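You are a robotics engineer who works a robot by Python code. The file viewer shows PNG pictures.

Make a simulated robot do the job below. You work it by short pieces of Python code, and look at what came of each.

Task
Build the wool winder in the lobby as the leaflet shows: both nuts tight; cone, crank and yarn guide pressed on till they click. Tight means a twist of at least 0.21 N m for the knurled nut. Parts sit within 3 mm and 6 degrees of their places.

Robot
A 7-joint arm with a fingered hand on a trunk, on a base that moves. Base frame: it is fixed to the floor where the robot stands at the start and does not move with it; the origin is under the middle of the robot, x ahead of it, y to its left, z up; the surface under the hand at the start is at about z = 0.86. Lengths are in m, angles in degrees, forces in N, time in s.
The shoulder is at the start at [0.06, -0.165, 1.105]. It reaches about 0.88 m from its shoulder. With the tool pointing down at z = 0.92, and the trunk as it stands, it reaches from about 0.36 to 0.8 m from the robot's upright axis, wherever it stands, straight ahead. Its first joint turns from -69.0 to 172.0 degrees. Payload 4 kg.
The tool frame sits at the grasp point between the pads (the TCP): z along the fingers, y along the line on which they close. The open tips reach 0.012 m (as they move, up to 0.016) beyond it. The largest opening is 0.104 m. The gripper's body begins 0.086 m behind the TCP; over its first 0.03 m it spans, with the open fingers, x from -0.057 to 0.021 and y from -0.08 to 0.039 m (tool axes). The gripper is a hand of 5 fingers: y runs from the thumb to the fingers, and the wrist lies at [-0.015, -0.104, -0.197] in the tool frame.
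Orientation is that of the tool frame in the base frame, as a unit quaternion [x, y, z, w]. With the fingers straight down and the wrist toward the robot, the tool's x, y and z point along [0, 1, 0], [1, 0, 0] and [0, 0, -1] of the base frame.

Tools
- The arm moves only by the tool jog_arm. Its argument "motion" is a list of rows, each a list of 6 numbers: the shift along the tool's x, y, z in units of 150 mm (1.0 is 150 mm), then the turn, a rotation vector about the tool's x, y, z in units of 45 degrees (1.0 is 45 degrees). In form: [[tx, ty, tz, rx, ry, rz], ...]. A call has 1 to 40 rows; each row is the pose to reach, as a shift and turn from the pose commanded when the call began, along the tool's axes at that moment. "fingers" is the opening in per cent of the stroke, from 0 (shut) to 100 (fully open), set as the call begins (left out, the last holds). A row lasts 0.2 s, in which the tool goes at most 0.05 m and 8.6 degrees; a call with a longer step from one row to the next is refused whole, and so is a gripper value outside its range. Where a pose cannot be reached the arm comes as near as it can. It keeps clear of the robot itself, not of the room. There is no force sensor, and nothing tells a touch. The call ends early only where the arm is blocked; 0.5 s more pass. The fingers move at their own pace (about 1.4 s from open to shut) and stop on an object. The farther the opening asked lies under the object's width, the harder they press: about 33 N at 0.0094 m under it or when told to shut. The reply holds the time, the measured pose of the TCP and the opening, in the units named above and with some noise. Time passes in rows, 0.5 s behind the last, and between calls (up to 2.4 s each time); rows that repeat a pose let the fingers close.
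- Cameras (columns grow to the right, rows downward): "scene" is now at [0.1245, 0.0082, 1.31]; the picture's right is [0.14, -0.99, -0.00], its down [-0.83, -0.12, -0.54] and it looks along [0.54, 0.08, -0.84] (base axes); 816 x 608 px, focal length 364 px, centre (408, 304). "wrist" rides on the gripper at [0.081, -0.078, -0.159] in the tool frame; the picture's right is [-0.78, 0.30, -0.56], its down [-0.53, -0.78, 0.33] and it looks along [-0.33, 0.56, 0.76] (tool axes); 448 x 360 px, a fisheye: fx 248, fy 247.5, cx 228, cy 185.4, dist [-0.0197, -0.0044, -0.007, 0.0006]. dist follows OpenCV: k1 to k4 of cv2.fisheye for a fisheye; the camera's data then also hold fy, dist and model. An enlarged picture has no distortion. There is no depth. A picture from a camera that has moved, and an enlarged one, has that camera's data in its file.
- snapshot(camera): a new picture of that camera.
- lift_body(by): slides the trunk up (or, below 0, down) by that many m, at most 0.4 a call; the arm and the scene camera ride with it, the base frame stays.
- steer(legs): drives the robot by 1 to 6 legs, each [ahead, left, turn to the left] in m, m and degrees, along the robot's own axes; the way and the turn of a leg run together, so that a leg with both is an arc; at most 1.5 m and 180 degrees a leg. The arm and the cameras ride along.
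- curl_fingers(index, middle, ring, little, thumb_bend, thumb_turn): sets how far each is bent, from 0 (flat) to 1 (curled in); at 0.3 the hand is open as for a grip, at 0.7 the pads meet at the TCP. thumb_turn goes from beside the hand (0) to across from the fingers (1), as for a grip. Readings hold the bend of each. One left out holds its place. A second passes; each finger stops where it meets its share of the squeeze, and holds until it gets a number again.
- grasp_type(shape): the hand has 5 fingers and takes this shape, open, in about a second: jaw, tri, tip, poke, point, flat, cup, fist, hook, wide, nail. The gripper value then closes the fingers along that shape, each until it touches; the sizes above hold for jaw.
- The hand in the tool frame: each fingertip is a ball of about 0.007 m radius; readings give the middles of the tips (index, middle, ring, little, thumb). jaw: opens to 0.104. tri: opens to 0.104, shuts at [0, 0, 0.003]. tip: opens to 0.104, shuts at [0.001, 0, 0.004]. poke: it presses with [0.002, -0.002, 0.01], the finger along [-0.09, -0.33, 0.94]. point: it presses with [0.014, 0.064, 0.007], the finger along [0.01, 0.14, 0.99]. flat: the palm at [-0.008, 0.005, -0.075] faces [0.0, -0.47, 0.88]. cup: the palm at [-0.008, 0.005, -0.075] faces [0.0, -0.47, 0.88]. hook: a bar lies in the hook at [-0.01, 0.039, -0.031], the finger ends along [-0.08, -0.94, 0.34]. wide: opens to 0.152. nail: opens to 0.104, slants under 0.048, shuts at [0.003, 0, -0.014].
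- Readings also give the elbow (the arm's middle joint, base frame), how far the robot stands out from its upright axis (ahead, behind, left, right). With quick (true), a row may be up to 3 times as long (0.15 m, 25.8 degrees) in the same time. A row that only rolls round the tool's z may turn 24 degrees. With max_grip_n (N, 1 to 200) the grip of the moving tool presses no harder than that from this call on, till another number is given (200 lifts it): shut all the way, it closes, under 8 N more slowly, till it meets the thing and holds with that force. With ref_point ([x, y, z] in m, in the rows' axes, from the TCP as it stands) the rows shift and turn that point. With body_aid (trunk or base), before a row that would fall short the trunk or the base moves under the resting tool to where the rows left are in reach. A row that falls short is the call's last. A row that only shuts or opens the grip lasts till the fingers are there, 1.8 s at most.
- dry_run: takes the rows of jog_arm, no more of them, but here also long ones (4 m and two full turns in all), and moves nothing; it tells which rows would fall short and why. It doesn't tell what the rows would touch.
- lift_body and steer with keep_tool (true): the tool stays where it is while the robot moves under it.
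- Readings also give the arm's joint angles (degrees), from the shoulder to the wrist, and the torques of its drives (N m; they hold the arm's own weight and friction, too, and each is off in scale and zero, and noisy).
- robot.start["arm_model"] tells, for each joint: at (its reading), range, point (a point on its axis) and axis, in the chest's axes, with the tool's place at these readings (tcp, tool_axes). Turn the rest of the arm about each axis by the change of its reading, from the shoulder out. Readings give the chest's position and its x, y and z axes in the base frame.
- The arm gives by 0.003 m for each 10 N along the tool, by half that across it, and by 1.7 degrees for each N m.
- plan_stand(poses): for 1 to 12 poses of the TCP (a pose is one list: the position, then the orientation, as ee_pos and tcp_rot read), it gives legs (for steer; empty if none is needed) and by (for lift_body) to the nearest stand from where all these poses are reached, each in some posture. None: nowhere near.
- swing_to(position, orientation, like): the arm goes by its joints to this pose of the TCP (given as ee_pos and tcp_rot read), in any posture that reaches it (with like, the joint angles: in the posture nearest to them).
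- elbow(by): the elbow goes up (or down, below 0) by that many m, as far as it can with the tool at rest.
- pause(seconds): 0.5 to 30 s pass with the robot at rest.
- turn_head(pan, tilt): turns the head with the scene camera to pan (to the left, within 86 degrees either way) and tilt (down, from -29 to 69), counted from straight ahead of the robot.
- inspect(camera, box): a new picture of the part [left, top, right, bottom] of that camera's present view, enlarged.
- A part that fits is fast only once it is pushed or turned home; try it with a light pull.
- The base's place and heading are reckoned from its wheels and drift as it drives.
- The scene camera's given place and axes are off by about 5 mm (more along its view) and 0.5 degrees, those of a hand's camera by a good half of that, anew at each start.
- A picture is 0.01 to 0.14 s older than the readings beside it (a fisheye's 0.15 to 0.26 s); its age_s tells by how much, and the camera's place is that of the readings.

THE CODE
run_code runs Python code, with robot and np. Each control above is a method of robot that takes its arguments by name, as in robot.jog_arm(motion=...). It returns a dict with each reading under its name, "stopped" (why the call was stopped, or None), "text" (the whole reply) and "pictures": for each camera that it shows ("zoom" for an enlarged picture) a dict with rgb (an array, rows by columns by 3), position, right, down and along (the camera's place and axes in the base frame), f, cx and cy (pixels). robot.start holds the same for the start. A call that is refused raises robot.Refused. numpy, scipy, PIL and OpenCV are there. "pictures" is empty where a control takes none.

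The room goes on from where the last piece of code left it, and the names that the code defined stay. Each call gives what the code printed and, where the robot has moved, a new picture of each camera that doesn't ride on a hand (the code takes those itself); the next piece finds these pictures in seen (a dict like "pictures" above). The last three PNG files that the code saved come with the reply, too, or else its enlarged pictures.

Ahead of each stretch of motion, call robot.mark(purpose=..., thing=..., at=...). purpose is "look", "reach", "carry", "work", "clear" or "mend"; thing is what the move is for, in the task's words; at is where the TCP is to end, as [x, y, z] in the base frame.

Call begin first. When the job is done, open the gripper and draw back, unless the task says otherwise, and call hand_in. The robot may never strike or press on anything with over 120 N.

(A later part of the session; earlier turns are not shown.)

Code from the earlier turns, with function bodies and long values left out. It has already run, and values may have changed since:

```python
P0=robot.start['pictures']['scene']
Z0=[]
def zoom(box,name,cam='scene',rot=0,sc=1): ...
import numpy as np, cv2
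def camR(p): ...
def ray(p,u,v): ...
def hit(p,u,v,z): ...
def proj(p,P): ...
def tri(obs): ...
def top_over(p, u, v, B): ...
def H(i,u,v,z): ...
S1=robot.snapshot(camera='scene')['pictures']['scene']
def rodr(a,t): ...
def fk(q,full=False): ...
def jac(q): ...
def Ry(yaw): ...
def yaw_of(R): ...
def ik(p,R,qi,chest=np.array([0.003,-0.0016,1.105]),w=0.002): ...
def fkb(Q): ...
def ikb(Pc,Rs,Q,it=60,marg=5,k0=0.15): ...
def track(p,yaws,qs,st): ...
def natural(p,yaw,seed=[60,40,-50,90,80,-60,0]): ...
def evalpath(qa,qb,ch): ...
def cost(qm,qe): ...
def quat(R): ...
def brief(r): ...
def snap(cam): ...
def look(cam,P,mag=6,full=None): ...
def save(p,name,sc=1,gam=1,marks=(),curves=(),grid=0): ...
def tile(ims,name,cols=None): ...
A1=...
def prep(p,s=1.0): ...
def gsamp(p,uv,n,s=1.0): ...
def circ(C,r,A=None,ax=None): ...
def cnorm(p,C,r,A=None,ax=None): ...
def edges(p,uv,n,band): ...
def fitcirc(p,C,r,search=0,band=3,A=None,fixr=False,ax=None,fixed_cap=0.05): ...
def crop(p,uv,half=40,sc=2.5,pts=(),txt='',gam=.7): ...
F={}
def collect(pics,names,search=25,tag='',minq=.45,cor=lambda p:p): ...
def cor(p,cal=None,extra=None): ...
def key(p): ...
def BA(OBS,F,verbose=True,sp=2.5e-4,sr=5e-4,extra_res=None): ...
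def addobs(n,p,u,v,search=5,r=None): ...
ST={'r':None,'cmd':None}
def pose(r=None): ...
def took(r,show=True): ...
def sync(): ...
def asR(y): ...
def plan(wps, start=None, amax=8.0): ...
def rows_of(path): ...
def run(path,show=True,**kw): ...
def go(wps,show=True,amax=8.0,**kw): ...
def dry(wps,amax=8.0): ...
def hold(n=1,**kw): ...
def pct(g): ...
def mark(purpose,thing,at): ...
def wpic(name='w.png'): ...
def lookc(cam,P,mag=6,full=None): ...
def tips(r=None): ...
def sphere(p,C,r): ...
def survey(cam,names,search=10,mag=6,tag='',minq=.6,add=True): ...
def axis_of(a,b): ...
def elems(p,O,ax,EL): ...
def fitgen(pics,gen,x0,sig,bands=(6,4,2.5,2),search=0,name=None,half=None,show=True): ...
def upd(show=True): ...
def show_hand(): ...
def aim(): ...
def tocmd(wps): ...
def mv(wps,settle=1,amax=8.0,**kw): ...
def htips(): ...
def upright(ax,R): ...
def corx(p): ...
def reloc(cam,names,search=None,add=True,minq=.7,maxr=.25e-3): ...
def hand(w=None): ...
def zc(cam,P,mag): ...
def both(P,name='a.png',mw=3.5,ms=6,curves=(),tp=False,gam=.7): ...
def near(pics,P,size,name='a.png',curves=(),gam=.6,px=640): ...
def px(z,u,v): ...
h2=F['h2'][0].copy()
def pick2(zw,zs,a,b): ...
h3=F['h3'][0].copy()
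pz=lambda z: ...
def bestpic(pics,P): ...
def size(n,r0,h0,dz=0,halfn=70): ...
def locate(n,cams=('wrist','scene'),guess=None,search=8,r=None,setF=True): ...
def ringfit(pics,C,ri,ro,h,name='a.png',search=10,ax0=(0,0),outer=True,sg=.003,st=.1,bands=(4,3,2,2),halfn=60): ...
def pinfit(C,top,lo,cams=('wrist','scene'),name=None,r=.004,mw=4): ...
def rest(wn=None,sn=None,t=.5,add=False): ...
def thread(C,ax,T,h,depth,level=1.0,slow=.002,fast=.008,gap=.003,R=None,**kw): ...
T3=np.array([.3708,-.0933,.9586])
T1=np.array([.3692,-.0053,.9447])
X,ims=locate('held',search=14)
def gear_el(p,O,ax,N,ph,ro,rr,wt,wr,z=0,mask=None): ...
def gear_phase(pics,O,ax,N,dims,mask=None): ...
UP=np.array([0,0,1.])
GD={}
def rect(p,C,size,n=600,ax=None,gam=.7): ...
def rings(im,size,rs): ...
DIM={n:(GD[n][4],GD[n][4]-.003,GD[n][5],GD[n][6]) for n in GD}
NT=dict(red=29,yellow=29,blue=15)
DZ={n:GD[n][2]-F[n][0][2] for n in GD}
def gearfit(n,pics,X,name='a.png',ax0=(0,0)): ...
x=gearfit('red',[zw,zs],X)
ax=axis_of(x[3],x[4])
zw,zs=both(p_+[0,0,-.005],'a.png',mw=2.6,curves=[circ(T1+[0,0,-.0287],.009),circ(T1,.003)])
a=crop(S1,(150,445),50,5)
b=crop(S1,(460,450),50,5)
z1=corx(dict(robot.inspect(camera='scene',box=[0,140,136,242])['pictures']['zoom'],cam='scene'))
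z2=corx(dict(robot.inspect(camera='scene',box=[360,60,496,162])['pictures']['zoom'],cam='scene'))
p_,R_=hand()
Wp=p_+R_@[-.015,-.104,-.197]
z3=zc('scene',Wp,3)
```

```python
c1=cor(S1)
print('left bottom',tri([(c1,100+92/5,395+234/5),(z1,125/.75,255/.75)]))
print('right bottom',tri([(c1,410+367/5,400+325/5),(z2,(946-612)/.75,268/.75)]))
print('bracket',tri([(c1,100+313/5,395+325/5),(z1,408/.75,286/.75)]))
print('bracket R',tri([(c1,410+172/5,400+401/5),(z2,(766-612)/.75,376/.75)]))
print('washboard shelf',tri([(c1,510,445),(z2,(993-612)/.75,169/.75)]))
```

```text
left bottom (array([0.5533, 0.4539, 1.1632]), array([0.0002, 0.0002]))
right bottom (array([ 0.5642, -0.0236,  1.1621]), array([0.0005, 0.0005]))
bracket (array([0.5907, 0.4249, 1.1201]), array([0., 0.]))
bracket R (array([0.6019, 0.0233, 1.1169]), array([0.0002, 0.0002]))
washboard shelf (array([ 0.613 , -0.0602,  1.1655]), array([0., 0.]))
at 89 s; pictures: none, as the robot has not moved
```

```python
lib12=r'''
def hand_spheres(gap=.03):
    S=[(-.015,-.104,-.197,.047),(-.015,-.071,-.153,.038),(-.015,-.052,-.132,.034),(.087,-.086,-.170,.030),(.05,-.078,-.162,.012)]
    for x in (.003,-.018,-.039):
        for t in np.linspace(0,1,4): S.append((x,-.04+.062*t,-.12+.033*t,.021))
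    h=gap/2
    S+=[(.003,-.036,-.09,.019),(.001,-.030-.4*h,-.06,.016),(0,-.026-.6*h,-.04,.014),(0,-.02-.85*h,-.018,.0115),(0,-.008-h,.003,.009)]
    S+=[(.008,.028+.2*h,-.065,.0105),(.004,.025+.6*h,-.038,.0105),(.002,.017+.9*h,-.012,.0095),(0,.007+h,.004,.008)]
    for x in (-.01,-.028,-.045): S+=[(x,.03,-.06,.011),(x,.026,-.042,.011),(x+.002,.004,-.036,.010),(x+.004,-.006,-.055,.009)]
    return np.array(S)
OBST={}
def d_box(P,lo,hi): return np.linalg.norm(np.maximum(0,np.maximum(np.array(lo)-P,P-np.array(hi))),axis=-1)
def d_cyl(P,c,r,top): return np.hypot(np.maximum(0,np.hypot(P[...,0]-c[0],P[...,1]-c[1])-r),np.maximum(0,P[...,2]-top))
def clear(path,gap=.03,extra=(),show=True,lim=.03):
    S=hand_spheres(gap)
    if len(extra): S=np.r_[S,np.array(extra)]
    P=np.array([S[:,:3]@R.T+p for p,R in path]);out={}
    for n,o in OBST.items():
        d=(d_box(P,*o[1:]) if o[0]=='b' else d_cyl(P,*o[1:]))-S[:,3];i,j=np.unravel_index(d.argmin(),d.shape)
        if d.min()<lim: out[n]=(round(d.min()*1e3),int(i),int(j))
    if show: print('clearance mm (row, sphere):',out,'of',len(path))
    return out
'''
open('lib12.py','w').write(lib12);exec(lib12)
OBST.update(shelf=('b',[.555,-.025,1.162],[.72,.455,1.18]),leaflet=('b',[.575,.0,1.18],[.72,.44,1.55]),brL=('b',[.59,.405,1.118],[.72,.428,1.17]),brR=('b',[.6,.004,1.116],[.72,.026,1.17]),wshelf=('b',[.612,-.4,1.163],[.72,-.058,1.2]),wall=('b',[.68,-1,0],[1,1,2]),
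  guide=('c',[.506,.288],.0075,.968),ring=('b',[.494,.285,.968],[.518,.291,.991]),cone=('c',[.478,-.033],.018,.957),crank=('b',[.57,.17,.86],[.592,.23,.921]),slvL=('c',[.4507,.3551],.01,.901),slvR=('c',[.458,-.1904],.01,.901),door=('b',[-.3,.52,0],[.27,.7,2]))
for n,top in (('sL',.9454),('h1',.9447),('h2',.928),('h3',.9587),('sR',.9454)): OBST[n]=('c',F[n][0][:2],.004,top)
S=hand_spheres(.018);z3=zc('scene',p_+R_@[0,-.04,-.1],3.6)
save(z3,'c.png',1.4,.7,curves=[sphere(z3,p_+R_@s[:3],s[3]) for s in S[:26]])
Pb=F['blue'][0]
for yw in (0,15,30,45):
    g=np.array([*Pb[:2],.891])
    for via in ([.55,.335,1.0],[.56,.34,.98],[.575,.335,.96]):
        pth=plan([([.47,.33,1.02],yw,.01),(via,yw,.005),(g+[0,0,.02],yw,.005),(g,yw,.005)],start=(np.array([.46,.32,1.02]),Ry(yw)))
        print(yw,via,end=' ');clear(pth)
```

```text
0 [0.55, 0.335, 1.0] clearance mm (row, sphere): {'shelf': (29, 34, 0), 'ring': (18, 42, 2)} of 43
0 [0.56, 0.34, 0.98] clearance mm (row, sphere): {'shelf': (29, 34, 0), 'ring': (18, 41, 2)} of 42
0 [0.575, 0.335, 0.96] clearance mm (row, sphere): {'shelf': (28, 32, 0), 'ring': (18, 40, 2)} of 41
15 [0.55, 0.335, 1.0] clearance mm (row, sphere): {'shelf': (22, 34, 0), 'wall': (25, 38, 16), 'ring': (17, 42, 2)} of 43
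15 [0.56, 0.34, 0.98] clearance mm (row, sphere): {'shelf': (23, 33, 0), 'wall': (25, 37, 16), 'ring': (17, 41, 2)} of 42
15 [0.575, 0.335, 0.96] clearance mm (row, sphere): {'shelf': (22, 31, 0), 'wall': (25, 36, 16), 'guide': (25, 15, 21), 'ring': (17, 40, 2)} of 41
30 [0.55, 0.335, 1.0] clearance mm (row, sphere): {'shelf': (10, 32, 0), 'wall': (17, 38, 16), 'ring': (20, 22, 20)} of 43
30 [0.56, 0.34, 0.98] clearance mm (row, sphere): {'shelf': (11, 31, 0), 'wall': (17, 37, 16), 'guide': (28, 14, 21), 'ring': (22, 18, 20)} of 42
30 [0.575, 0.335, 0.96] clearance mm (row, sphere): {'shelf': (10, 30, 0), 'wall': (17, 36, 16), 'guide': (21, 15, 21), 'ring': (15, 18, 20)} of 41
45 [0.55, 0.335, 1.0] clearance mm (row, sphere): {'shelf': (-7, 30, 0), 'leaflet': (20, 29, 0), 'wall': (13, 38, 16), 'ring': (18, 21, 20)} of 43
45 [0.56, 0.34, 0.98] clearance mm (row, sphere): {'shelf': (-6, 29, 0), 'leaflet': (21, 28, 0), 'wall': (13, 37, 16), 'guide': (25, 14, 21), 'ring': (17, 17, 20)} of 42
45 [0.575, 0.335, 0.96] clearance mm (row, sphere): {'shelf': (-7, 28, 0), 'leaflet': (19, 27, 0), 'wall': (13, 36, 16), 'guide': (18, 15, 21), 'ring': (9, 17, 20)} of 41
at 89 s; pictures: c.png
```

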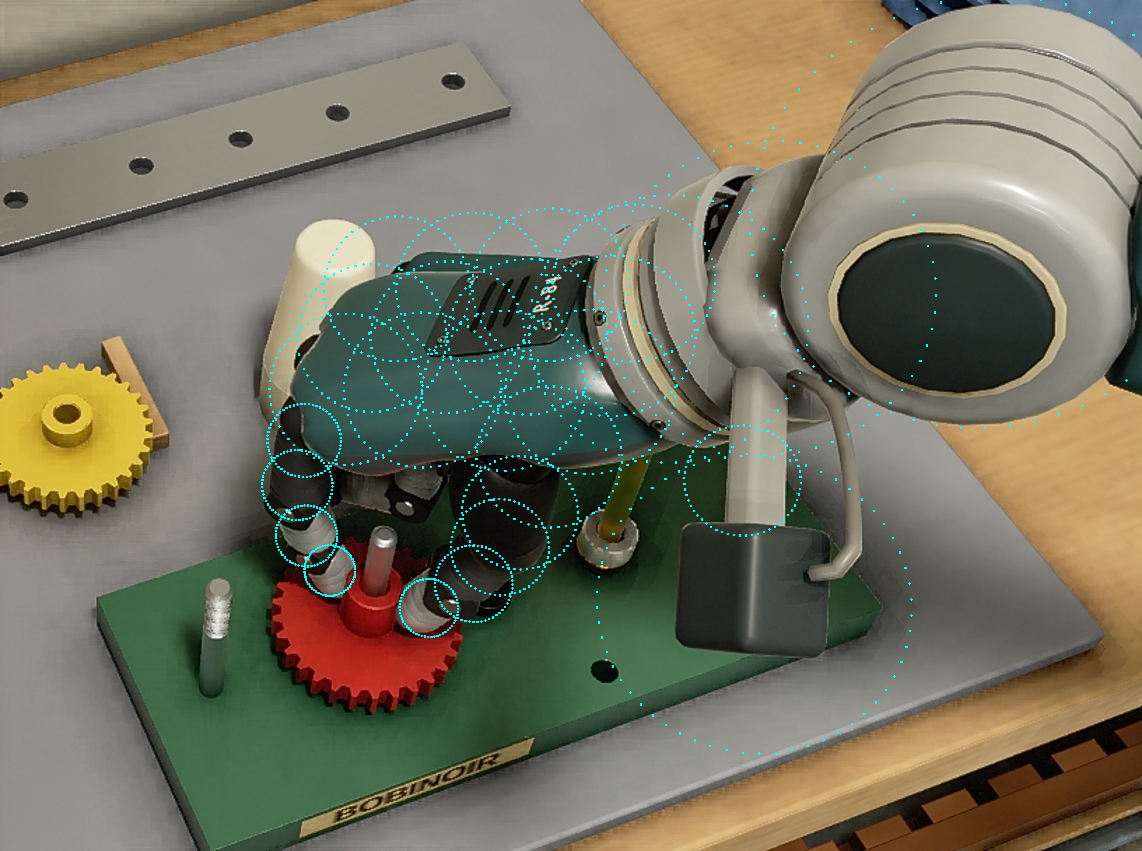

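```python
lib12=lib12.replace("(.087,-.086,-.170,.030)","(.084,-.083,-.166,.022)");_o=OBST;exec(lib12);OBST=_o
upd(False);a,Ra=aim();GT=np.array([.0012,.0005,0]);YB=10
g=np.array([*Pb[:2],.8905])-Ry(YB)@GT
W=[(a+[0,0,.065],45,.03,.02),([.44,.26,1.02],25,.05,.06),([.55,.335,1.005],YB,.04,.03),(g+[0,0,.03],YB,.025,.012),(g+[0,0,.018],YB,.008)]
clear(plan(W));dry(tocmd(W))
mark('clear','red gear',a+[0,0,.05])
hold(1,fingers=pct(.030),show=False)
mark('reach','blue gear',g)
mv(W,settle=0)
tile(rest(['blue','rk','disc','wash1','slvL','nut1']),'c.png',8);upd()
zw,zs=both(Pb+[0,0,.01],tp=True,mw=3,curves=[circ(Pb,.009)])
z2=zc('scene',h2+[0,0,.03],6)
save(z2,'b.png',1.3,.7,curves=[circ(h3+[0,0,.013],.009),circ(T1+[0,0,-.0287],.009)]+[circ(F[n][0]+[0,0,h],.003) for n,h in(('h1',.058),('h2',.0413),('h3',.072))]);
```

```text
clearance mm (row, sphere): {'shelf': (21, 14, 0), 'wall': (28, 16, 16), 'ring': (12, 8, 25), 'sL': (28, 0, 24), 'h1': (9, 0, 25), 'h2': (21, 0, 21)} of 17
every row is in reach
fingertips at the last pose, as now bent (base frame): [[0.615, 0.331, 0.905], [0.602, 0.32, 0.966], [0.602, 0.303, 0.972], [0.603, 0.291, 0.978], [0.588, 0.327, 0.905]]
t 94.5 pos [0.6024, 0.328, 0.9093] yaw 10.0 tilt 0.23 gap 0.0331 stop None 
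   q [87.0, 11.1, -99.3, 81.3, 52.9, -64.4, 72.1] elbow [0.3737, 0.0058, 1.165] chest [-0.0175, 0.2143, 1.1859]
wrist reloc [-0.5  0.2 -1.2  3.6 -3.6  0.2] {'blue': 0.28, 'rk': 0.18, 'disc': 0.33, 'wash1': 0.11}
scene reloc [-0.  -0.   0.  -0.   0.1 -0.1] {'hg': 0.03, 'yellow': 0.02, 'wash2': 0.07, 'pl1': 0.01, 'pl3': 0.02, 'nut1': 0.03}
hand [0.602  0.3303 0.9098] yaw 10.22 down [-0.1   0.13] off [-0.6  1.4  0.7] [0.1  0.19 0.12]
at 95 s; pictures: scene, c.png, a.png, b.png
```

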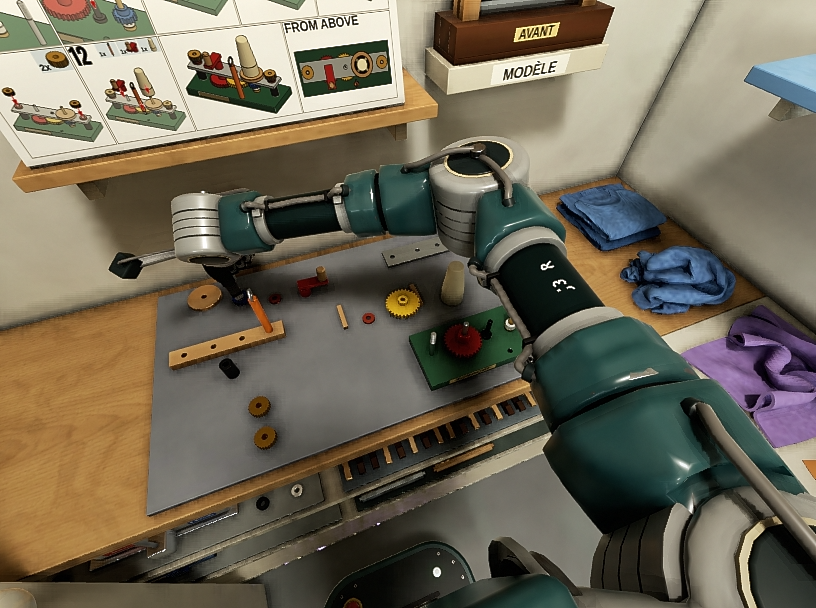

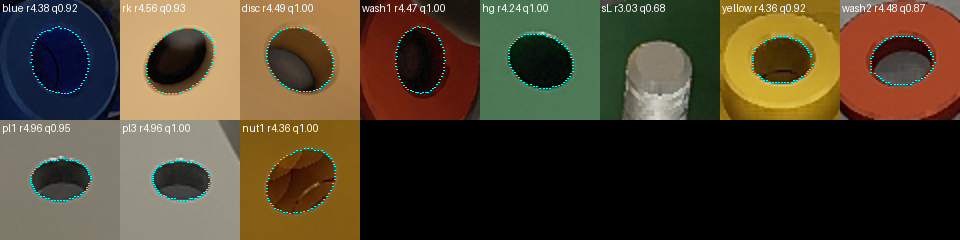

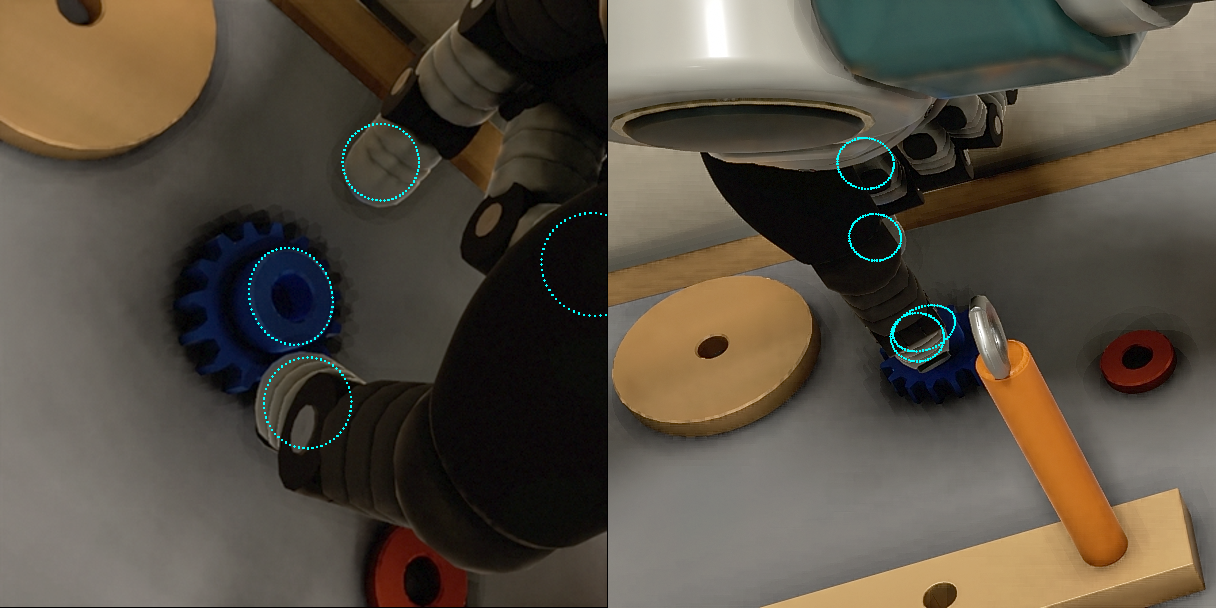

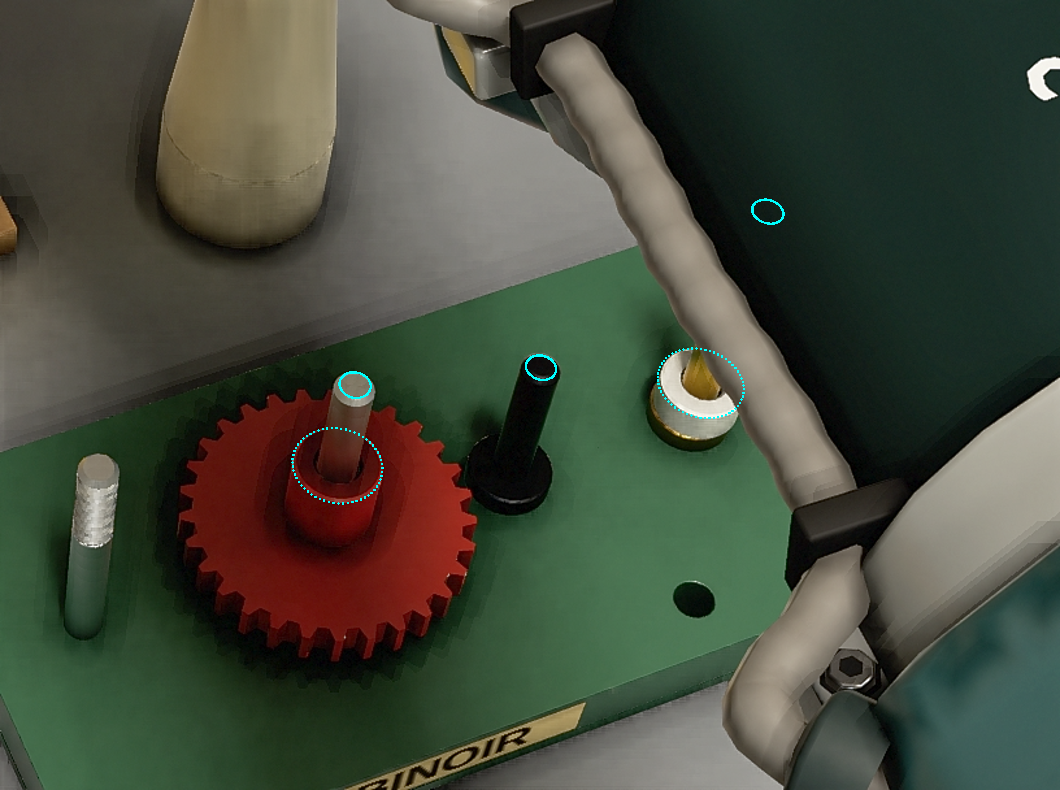

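```python
g=np.array([*Pb[:2],.891])-Ry(YB)@GT
mv([(g+[0,0,.003],YB,.01),(g,YB,.003)],settle=0,show=False)
r=hold(1,fingers=0,max_grip_n=7);ft=np.array(r['fingertips']);print(ft[[0,4]])
reloc('wrist',['rk','disc','wash1'],add=False);show_hand()
zw=zc('wrist',Pb,4);ims=near([zw],Pb,.06,None,[circ(Pb,.009)],gam=.45)
if .024<ft[0,1]-ft[4,1]<.033:
    mark('carry','blue gear',g+[0,0,.016])
    r=mv([(g+[-.002,0,.018],YB,.008)],settle=1);print(r['fingertips'])
    zw=zc('wrist',Pb+[0,0,.018],4);ims+=near([zw],Pb+[0,0,.018],.06,None,gam=.45)
tile(ims,'a.png')
```

```text
t 97.7 pos [0.6041, 0.3274, 0.8895] yaw 10.1 tilt 0.32 gap 0.0119 stop None 
   q [85.1, 11.0, -100.1, 80.8, 50.5, -63.2, 72.9] elbow [0.3771, 0.006, 1.1545] chest [-0.0176, 0.2143, 1.1859]
[[ 0.0008  0.0123  0.0039]
 [ 0.     -0.0145  0.0028]]
wrist reloc [-1.1  1.2 -1.6  3.1 -3.3 -1.3] {'rk': 0.13, 'disc': 0.15, 'wash1': 0.2}
hand [0.6028 0.3279 0.8908] yaw 10.21 down [0.38 0.02] vs aim [-0.  -0.6 -0.2] tq [17.93, -0.35, 7.36, 0.19, -0.76, 0.1, 0.02]
t 98.7 pos [0.601, 0.327, 0.9084] yaw 10.1 tilt 0.32 gap 0.0133 stop None 
   q [86.5, 11.5, -98.9, 82.1, 51.8, -64.9, 72.3] elbow [0.3761, 0.0031, 1.162] chest [-0.0176, 0.2144, 1.1859]
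[[0.0008, 0.0123, 0.0039], [-0.0097, -0.0016, -0.0588], [-0.025, -0.0036, -0.0654], [-0.037, -0.006, -0.072], [0.0007, -0.0148, 0.0025]]
at 99 s; pictures: scene, a.png
```

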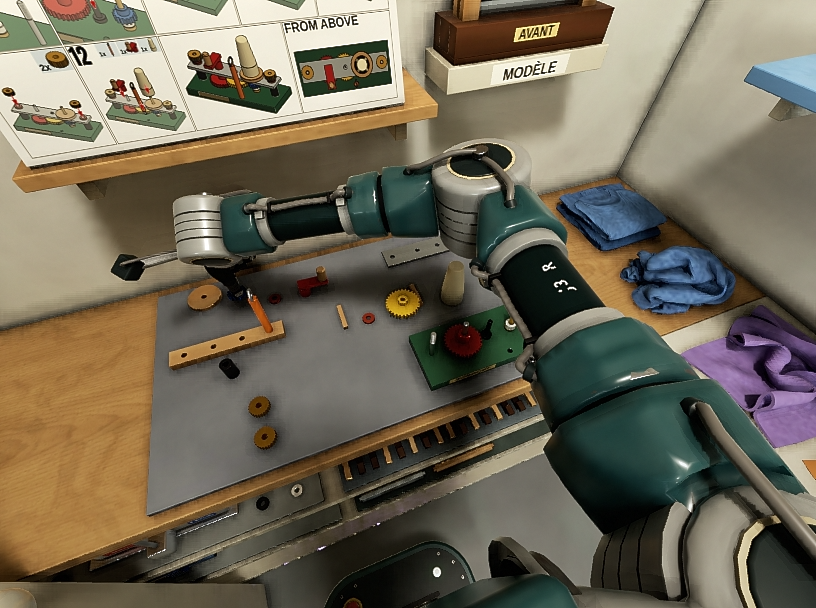

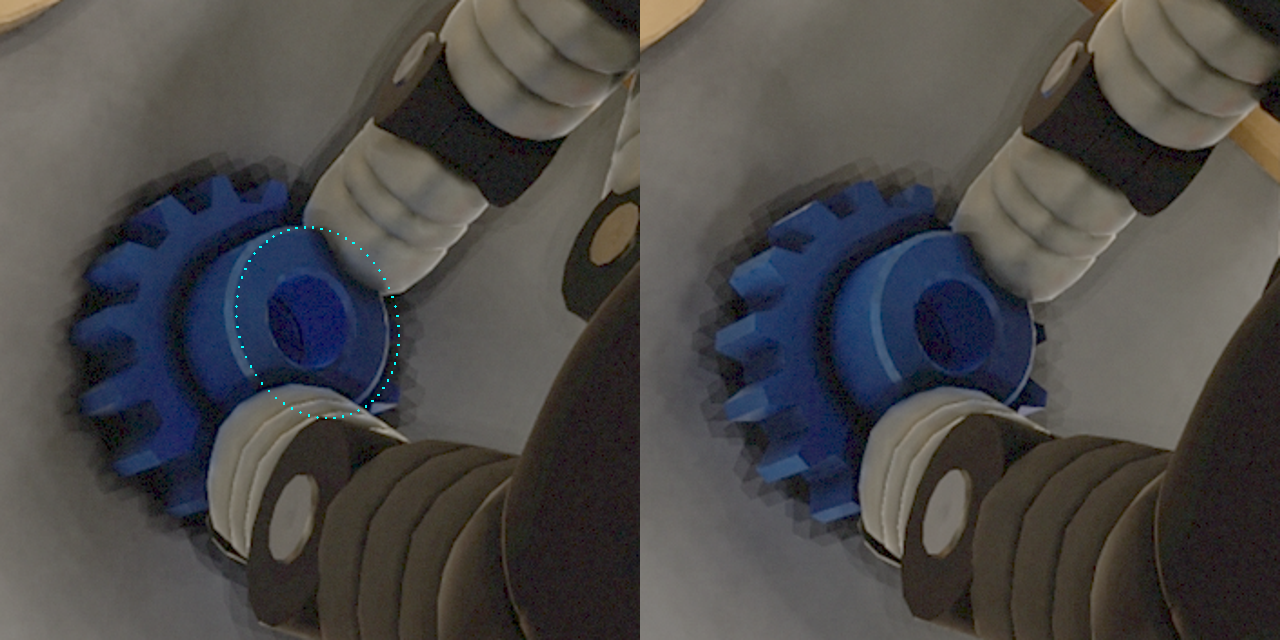

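```python
ct=np.array([.002,0,.0058]);a,Ra=aim()
tg=T3+[0,0,.0163+.006]-Ry(45)@ct
W=[([.555,.34,1.015],YB,.025,.03),([.45,.33,1.03],20,.04,.04),(tg+[0,0,.025],45,.045,.025),(tg+[0,0,.003],45,.012),(tg,45,.003)]
clear(plan(W),.018,extra=[(0,0,.018,.017)])
mark('carry','blue gear',tg)
mv(W,settle=0);print(ST['r']['fingertips'])
rest();p_,R_=upd()
F['held']=[p_+R_@ct,.00435]
X,ims=locate('held',search=14);print('in hand',R_.T@(X-p_),'vs top',(X-T3)*1e3)
zw,zs=both(X-[0,0,.008],None,mw=4)
x=gearfit('blue',[zw,zs],X);ax=axis_of(x[3],x[4]);print('bottom vs top',(x[:3]-ax*.0163-T3)*1e3)
zy=zc('wrist',F['yellow'][0]-[0,0,.02],5);save(zy,'b.png',2,.5);
```

```text
clearance mm (row, sphere): {'shelf': (19, 3, 2), 'ring': (29, 5, 38), 'h3': (-7, 19, 38)} of 20
t 103.0 pos [0.3726, -0.0975, 0.9847] yaw 45.1 tilt 0.11 gap 0.0133 stop None 
   q [91.1, 99.0, -90.8, 122.7, 104.8, -56.1, -25.8] elbow [0.0054, -0.2879, 1.1836] chest [-0.0208, 0.2118, 1.183]
[[0.0008, 0.0123, 0.0039], [-0.0097, -0.0016, -0.0588], [-0.025, -0.0036, -0.0654], [-0.037, -0.006, -0.072], [0.0015, -0.014, 0.0019]]
wrist reloc [-0.6  0.1  1.8 -1.2  0.8  0.2] {'hg': 0.03, 'sL': 0.1, 'yellow': 0.03, 'wash2': 0.08, 'slvR': 0.06, 'pl1': 0.1, 'nut1': 0.11, 'nut2': 0.09}
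scene reloc [-0.  0.  0. -0.  0.  0.] {'hg': 0.0, 'sL': 0.02, 'yellow': 0.04, 'wash2': 0.04, 'pl1': 0.01, 'pl3': 0.01, 'nut1': 0.01}
hand [ 0.3728 -0.0967  0.9847] yaw 44.89 down [ 0.31 -0.2 ] off [-0.1 -0.6 -1.2] [-0.1  -0.13  0.01]
  held wrist [ 0.3703 -0.094   0.9789] r 4.36 q 0.95
  held scene [ 0.3705 -0.0949  0.9789] r 4.38 q 0.98
  held [ 0.3696 -0.094   0.9801] [0.09 0.09]
in hand [ 0.0042 -0.0004  0.0046] vs top [-1.2343 -0.7131 21.5269]
fit [ 0.3696 -0.094   0.9801  0.0171  0.034   0.1943] sd [0.05 0.03 0.07 3.9  4.22 2.46] q [np.float64(0.84), np.float64(0.8)]
lean [0.98 1.95] phase 11.13
bottom vs top [-1.4807 -1.3029  5.174 ]
at 104 s; pictures: scene, a.png, b.png
```

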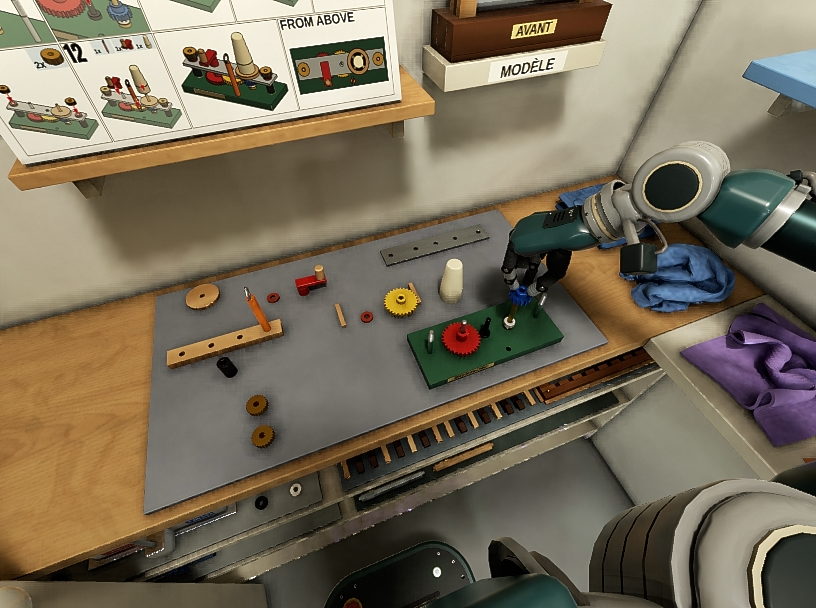

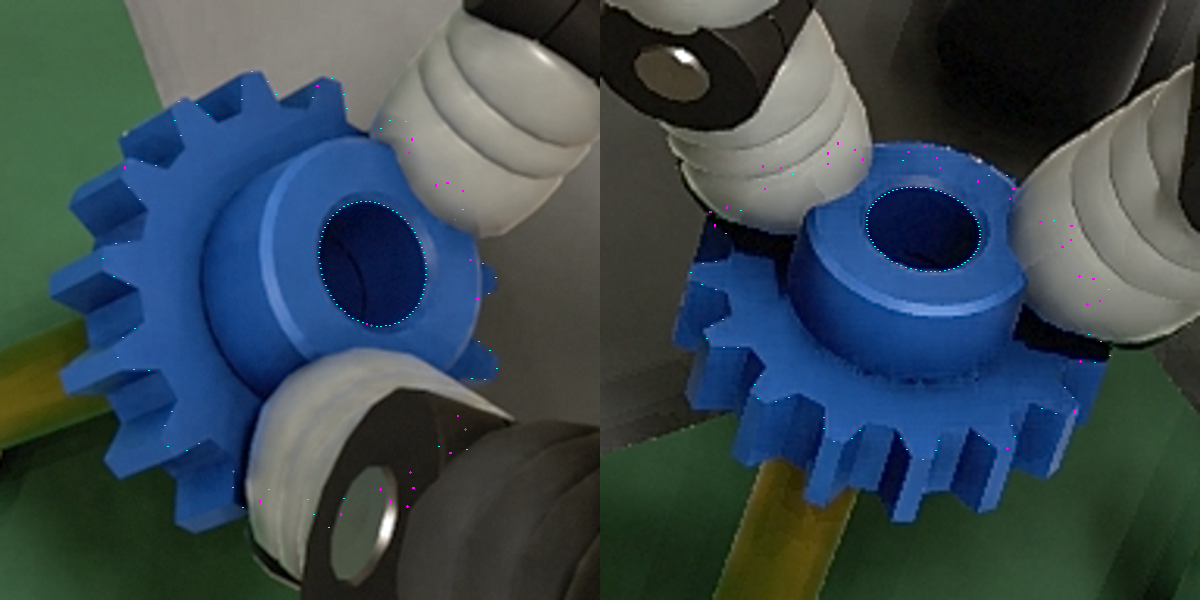

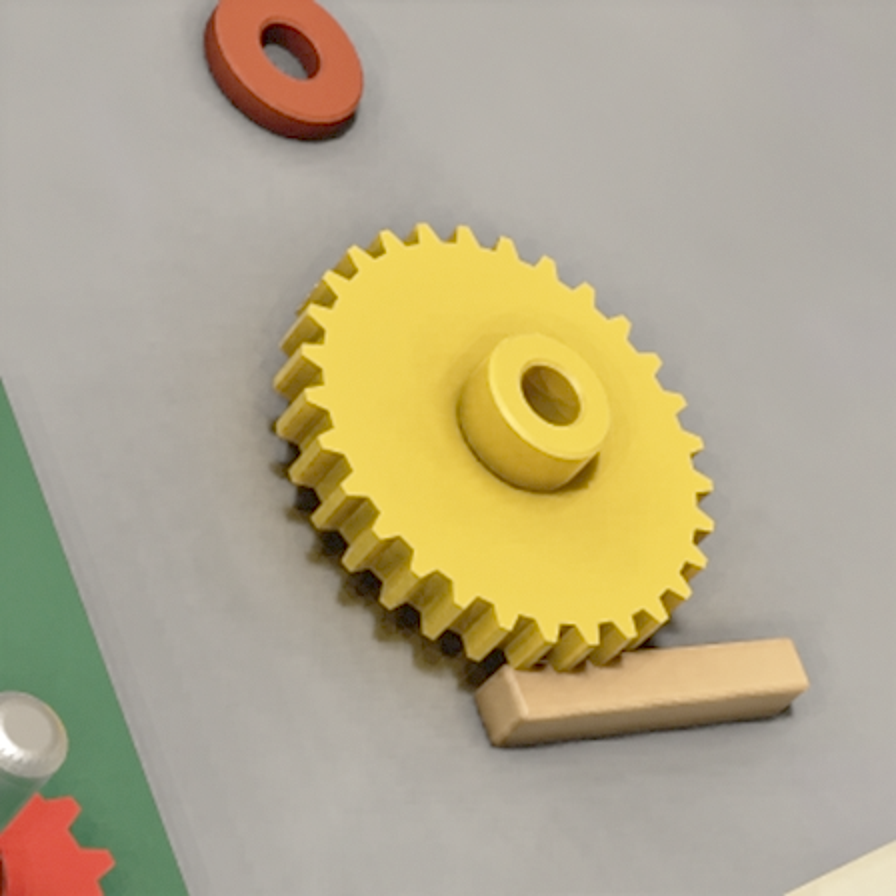

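```python
mark('carry','blue gear',T3+[0,0,-.036])
ct=thread(x[:3],ax,T3,.0163,.0405,fast=.007)
rest();p_,R_=show_hand();print(ST['r']['fingertips'])
zw,zs=both(p_+[0,0,-.0],'a.png',mw=2.8,curves=[circ(T3+[0,0,-.0426],.009),circ(T3,.003)])
zy=zc('wrist',F['yellow'][0]-[0,0,.02],6);save(zy,'b.png',2,.45);print(zy['position'])
```

```text
t 106.6 pos [0.3729, -0.0975, 0.9242] yaw 44.9 tilt 2.09 gap 0.0133 stop None 
   q [84.9, 98.5, -97.6, 121.0, 104.1, -43.6, -32.0] elbow [0.0098, -0.2883, 1.1839] chest [-0.0208, 0.2118, 1.183]
wrist reloc [-0.6  1.1 -0.4 -0.9  0.7 -2.3] {'hg': 0.02, 'yellow': 0.04, 'wash2': 0.03, 'slvR': 0.02, 'pl1': 0.04}
scene reloc [-0.   0.  -0.  -0.1  0.   0. ] {'hg': 0.02, 'sL': 0.01, 'yellow': 0.03, 'wash2': 0.05, 'pl1': 0.02, 'pl3': 0.01, 'nut1': 0.02}
hand [ 0.3742 -0.0968  0.9235] yaw 44.87 down [1.39 1.61] vs aim [ 0.2 -0.6  0.8] tq [5.11, 0.14, 7.1, 0.34, 0.06, 0.54, 0.05]
[[0.0008, 0.0123, 0.0039], [-0.0097, -0.0016, -0.0588], [-0.025, -0.0036, -0.0654], [-0.037, -0.006, -0.072], [0.0015, -0.014, 0.0019]]
[ 0.2546 -0.101   1.0814]
at 107 s; pictures: scene, a.png, b.png
```

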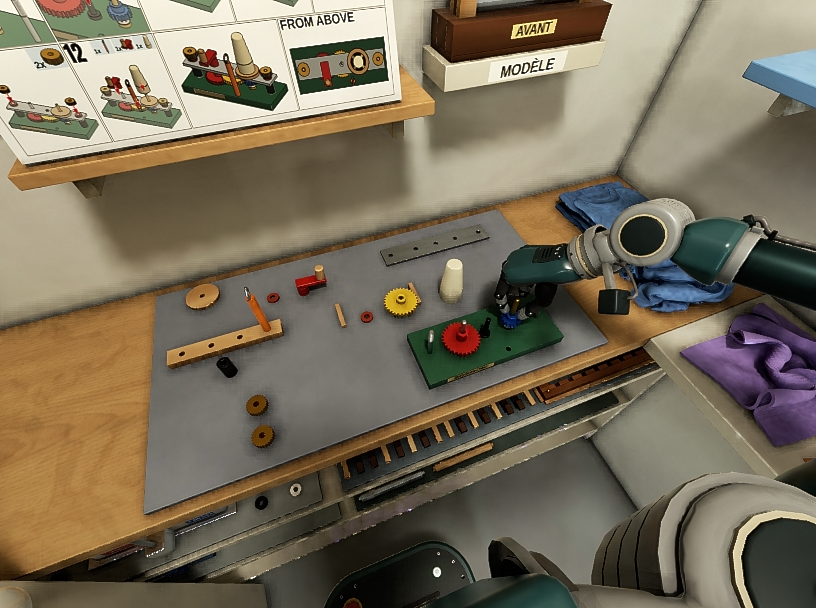

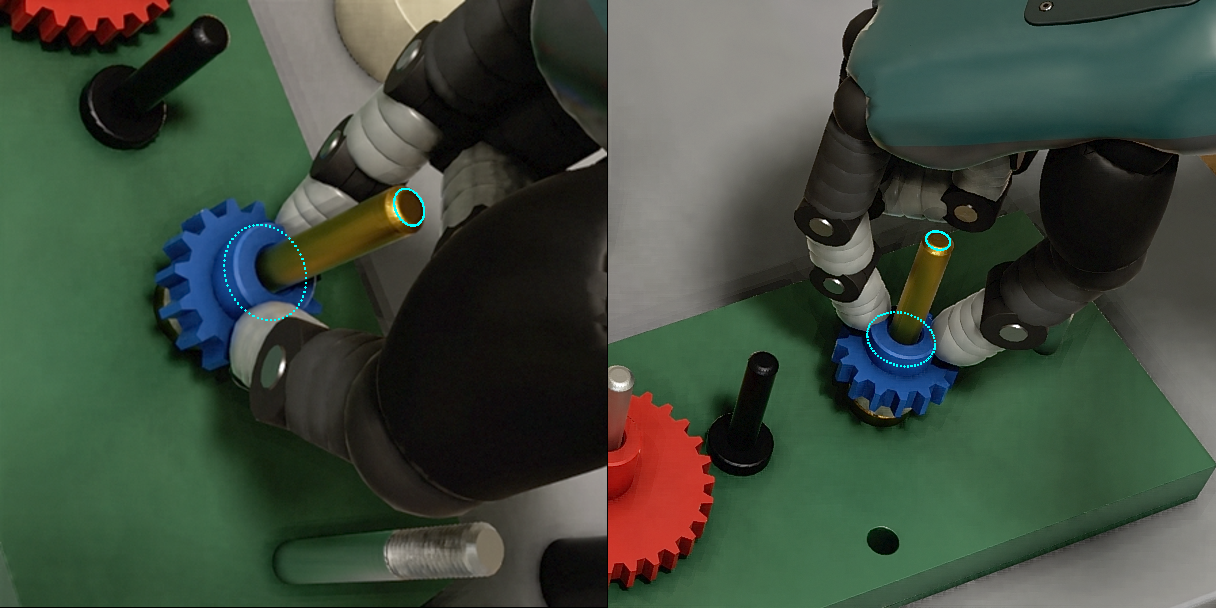

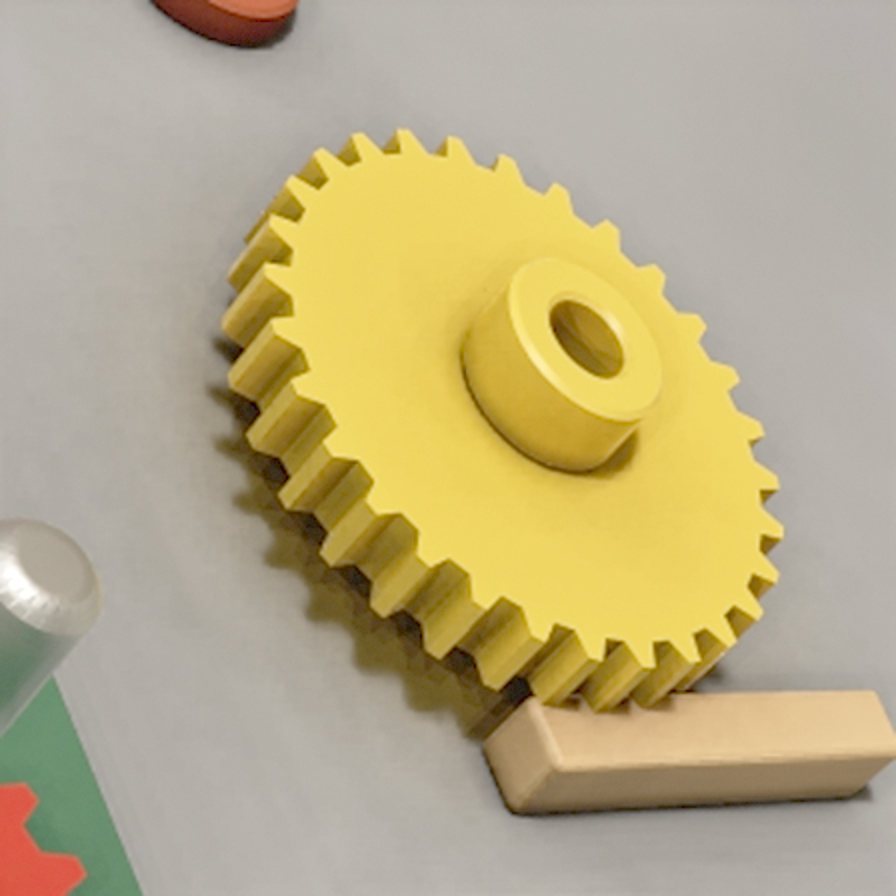

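```python
upd(False);a,Ra=aim();GT=np.array([.0008,.0005,0]);Py=F['yellow'][0].copy()
g=np.array([*Py[:2],.9003])-Ry(45)@GT
W=[(a+[0,0,.065],45,.03,.02),([.44,.04,.995],45,.045,.04),(g+[0,0,.028],45,.03,.01),(g+[0,0,.018],45,.008)]
clear(plan(W))
mark('clear','blue gear',a+[0,0,.05])
hold(1,fingers=pct(.030),show=False)
mark('reach','yellow gear',g)
mv(W,settle=0)
tile(rest(['yellow','wash2','sL','pl1','wash1','hg','nut1']),'c.png',8);upd()
zw,zs=both(Py+[0,0,.01],tp=True,mw=3,curves=[circ(Py,.009)])
GP={};ims=[]
for n,h in (('red','h1'),('blue','h3')):
    C=np.array([*F[h][0][:2],.916]);z=zc('scene',C,6);ph,_=gear_phase([z],C+[0,0,DZ[n]],UP,NT[n],DIM[n])
    x,im=fitgen([z],lambda x,k,p:gear_el(p,np.array([x[0],x[1],x[2]]),UP,NT[n],x[3],*DIM[n],z=DZ[n]),[*C,ph],[.0005,.0005,.001,.05],bands=(3,3,2,2));ims+=im;GP[n]=x;print(n,(x[:3]-C)*1e3,np.degrees(x[3]))
tile(ims,'b.png')
```

```text
clearance mm (row, sphere): {'h3': (10, 0, 21), 'sR': (25, 0, 21)} of 10
t 111.0 pos [0.482, 0.0576, 0.9189] yaw 45.0 tilt 0.49 gap 0.0305 stop None 
   q [87.8, 65.7, -100.0, 114.3, 80.7, -42.5, 6.1] elbow [0.1987, -0.2506, 1.1754] chest [-0.0182, 0.2119, 1.1859]
wrist reloc [-1.8 -1.   1.1 -1.1  0.8 -0.3] {'yellow': 0.05, 'wash2': 0.04, 'sL': 0.03, 'wash1': 0.05, 'nut1': 0.03}
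scene reloc [-0.  -0.1  0.  -0.2  0.1 -0.1] {'hg': 0.03, 'sL': 0.02, 'yellow': 0.02, 'wash2': 0.09, 'nut1': 0.04}
hand [0.4824 0.0576 0.9183] yaw 44.94 down [-0.07  0.33] off [-0.7 -0.1 -0.4] [ 0.09 -0.15 -0.06]
fit [ 0.3688 -0.0051  0.9171  0.181 ] sd [0.27 0.19 0.51 1.14] q [np.float64(0.95)]
red [-0.2874  0.1296  1.0522] 10.372032692734596
fit [ 0.3708 -0.0933  0.9161  0.1186] sd [0.3  0.31 0.54 5.99] q [np.float64(0.39)]
blue [-0.0655 -0.0991  0.0644] 6.796859998219652
at 112 s; pictures: scene, c.png, a.png, b.png
```

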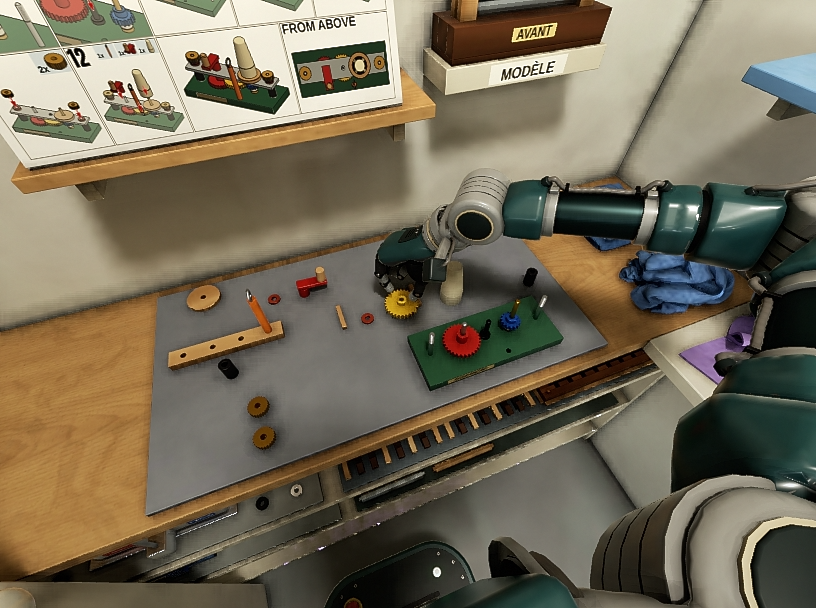

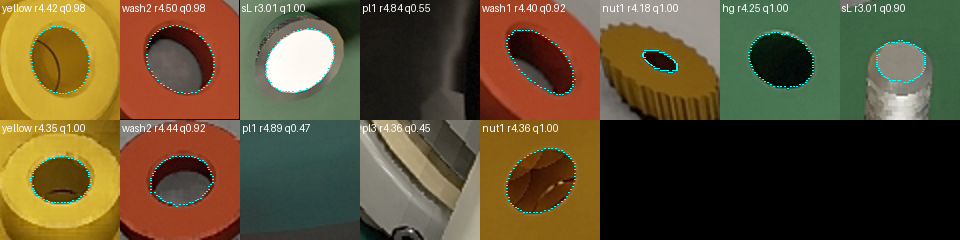

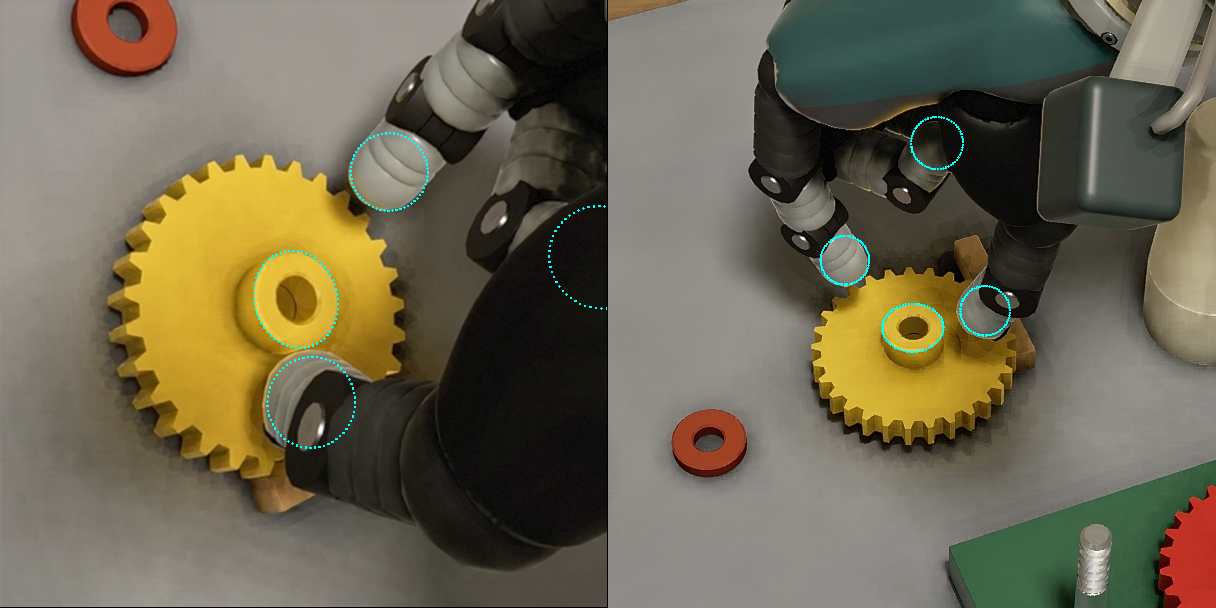

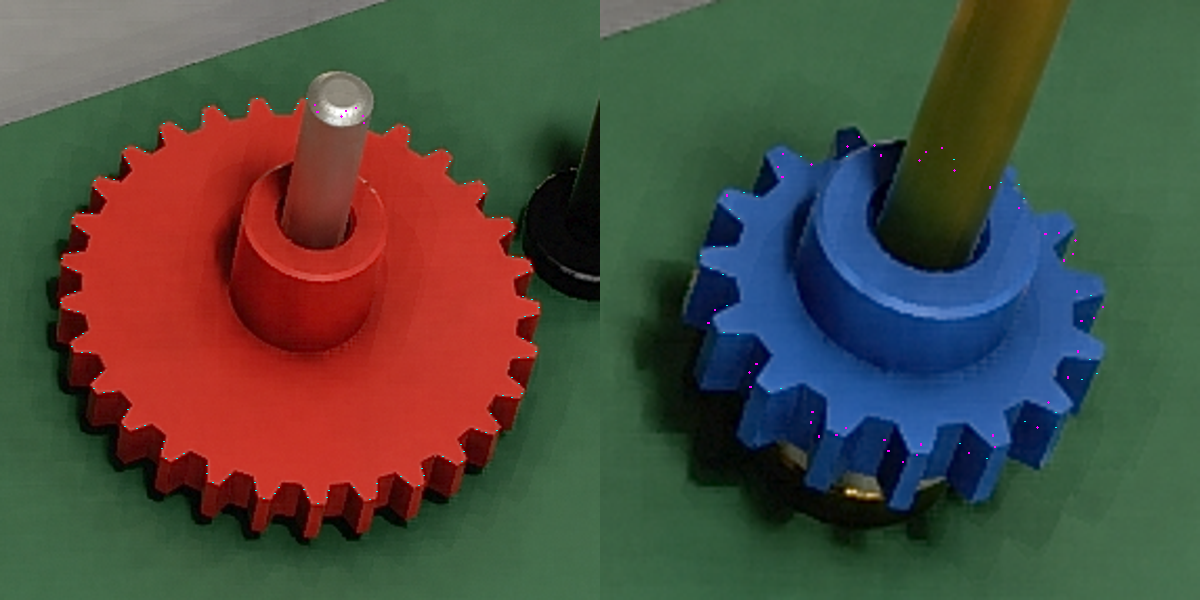

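```python
def seated_gear(n,h,z0,pics):
    C=np.array([*F[h][0][:2],z0]);best=None;N=NT[n]
    for dz in (-.001,-.0005,0,.0005,.001,.0015):
      for dx in (-.0004,0,.0004):
       for dy in (-.0004,0,.0004):
        for ph in np.linspace(0,2*np.pi/N,24,endpoint=False):
            sc=sum(np.sqrt(np.minimum(gsamp(p,*gear_el(p,C+[dx,dy,dz],UP,N,ph,*DIM[n],z=DZ[n])),.05)).mean() for p in pics)
            if best is None or sc>best[0]: best=(sc,C+[dx,dy,dz],ph)
    x,im=fitgen(pics,lambda x,k,p:gear_el(p,x[:3],UP,N,x[3],*DIM[n],z=DZ[n]),[*best[1],best[2]],[.0004,.0004,.001,.05],bands=(2.5,2,2));GP[n]=x;print(n,((x[:3]-C)*1e3).round(2),np.degrees(x[3]));return im
C=np.array([*h3[:2],.91]);ims=seated_gear('blue','h3',.9165,[zc('scene',C,6)]);tile(ims,'b.png')
mv([(g+[0,0,.003],45,.01),(g,45,.003)],settle=0,show=False)
r=hold(1,fingers=0,max_grip_n=9);ft=np.array(r['fingertips']);print(ft[[0,4]])
WN=['hg','sL','wash2','wash1','slvR','pl1','pl2','nut1','nut2'];SN=['hg','sL','wash2','wash1','pl1','pl3','nut1']
reloc('wrist',WN,add=False);show_hand()
zw,zs=both(Py,None,mw=3);ims=near([zw,zs],Py,.08,None,[circ(Py,.009)])
if .024<ft[0,1]-ft[4,1]<.033:
    mark('carry','yellow gear',g+[0,0,.018])
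    r=mv([(g+[0,0,.018],45,.008)],settle=1);print(r['fingertips'])
    zw,zs=both(Py+[0,0,.018],None,mw=3);ims+=near([zw,zs],Py+[0,0,.018],.08,None)
tile(ims,'a.png',2)
```

```text
fit [ 0.3712 -0.0935  0.9169  0.1928] sd [0.25 0.25 0.45 3.31] q [np.float64(0.91)]
blue [ 0.38 -0.31  0.38] 11.047666566648733
t 114.0 pos [0.4837, 0.0558, 0.9011] yaw 44.9 tilt 0.23 gap 0.0106 stop None 
   q [85.8, 65.1, -100.6, 113.4, 78.2, -40.9, 6.7] elbow [0.1979, -0.2496, 1.1728] chest [-0.0182, 0.212, 1.1859]
[[ 0.0016  0.0113  0.0043]
 [-0.0003 -0.016   0.0033]]
wrist reloc [-1.  -0.   1.3  2.   4.1  0.3] {'sL': 0.07, 'wash2': 0.04, 'wash1': 0.08, 'nut1': 0.16, 'nut2': 0.14}
hand [0.4841 0.0562 0.9003] yaw 44.89 down [ 0.16 -0.22] vs aim [ 0.8 -0.2  0. ] tq [11.18, -0.06, 7.33, 0.22, -0.18, 0.41, 0.03]
t 115.3 pos [0.4823, 0.0553, 0.9185] yaw 44.9 tilt 0.23 gap 0.0 stop None 
   q [87.3, 65.7, -99.3, 114.3, 79.9, -43.2, 6.4] elbow [0.1956, -0.2486, 1.1803] chest [-0.0181, 0.2119, 1.1859]
[[0.0022, 0.005, 0.0035], [-0.0083, -0.0039, -0.048], [-0.0249, -0.0067, -0.0569], [-0.0368, -0.0083, -0.0621], [0.0001, -0.0084, 0.0046]]
at 115 s; pictures: scene, b.png, a.png
```

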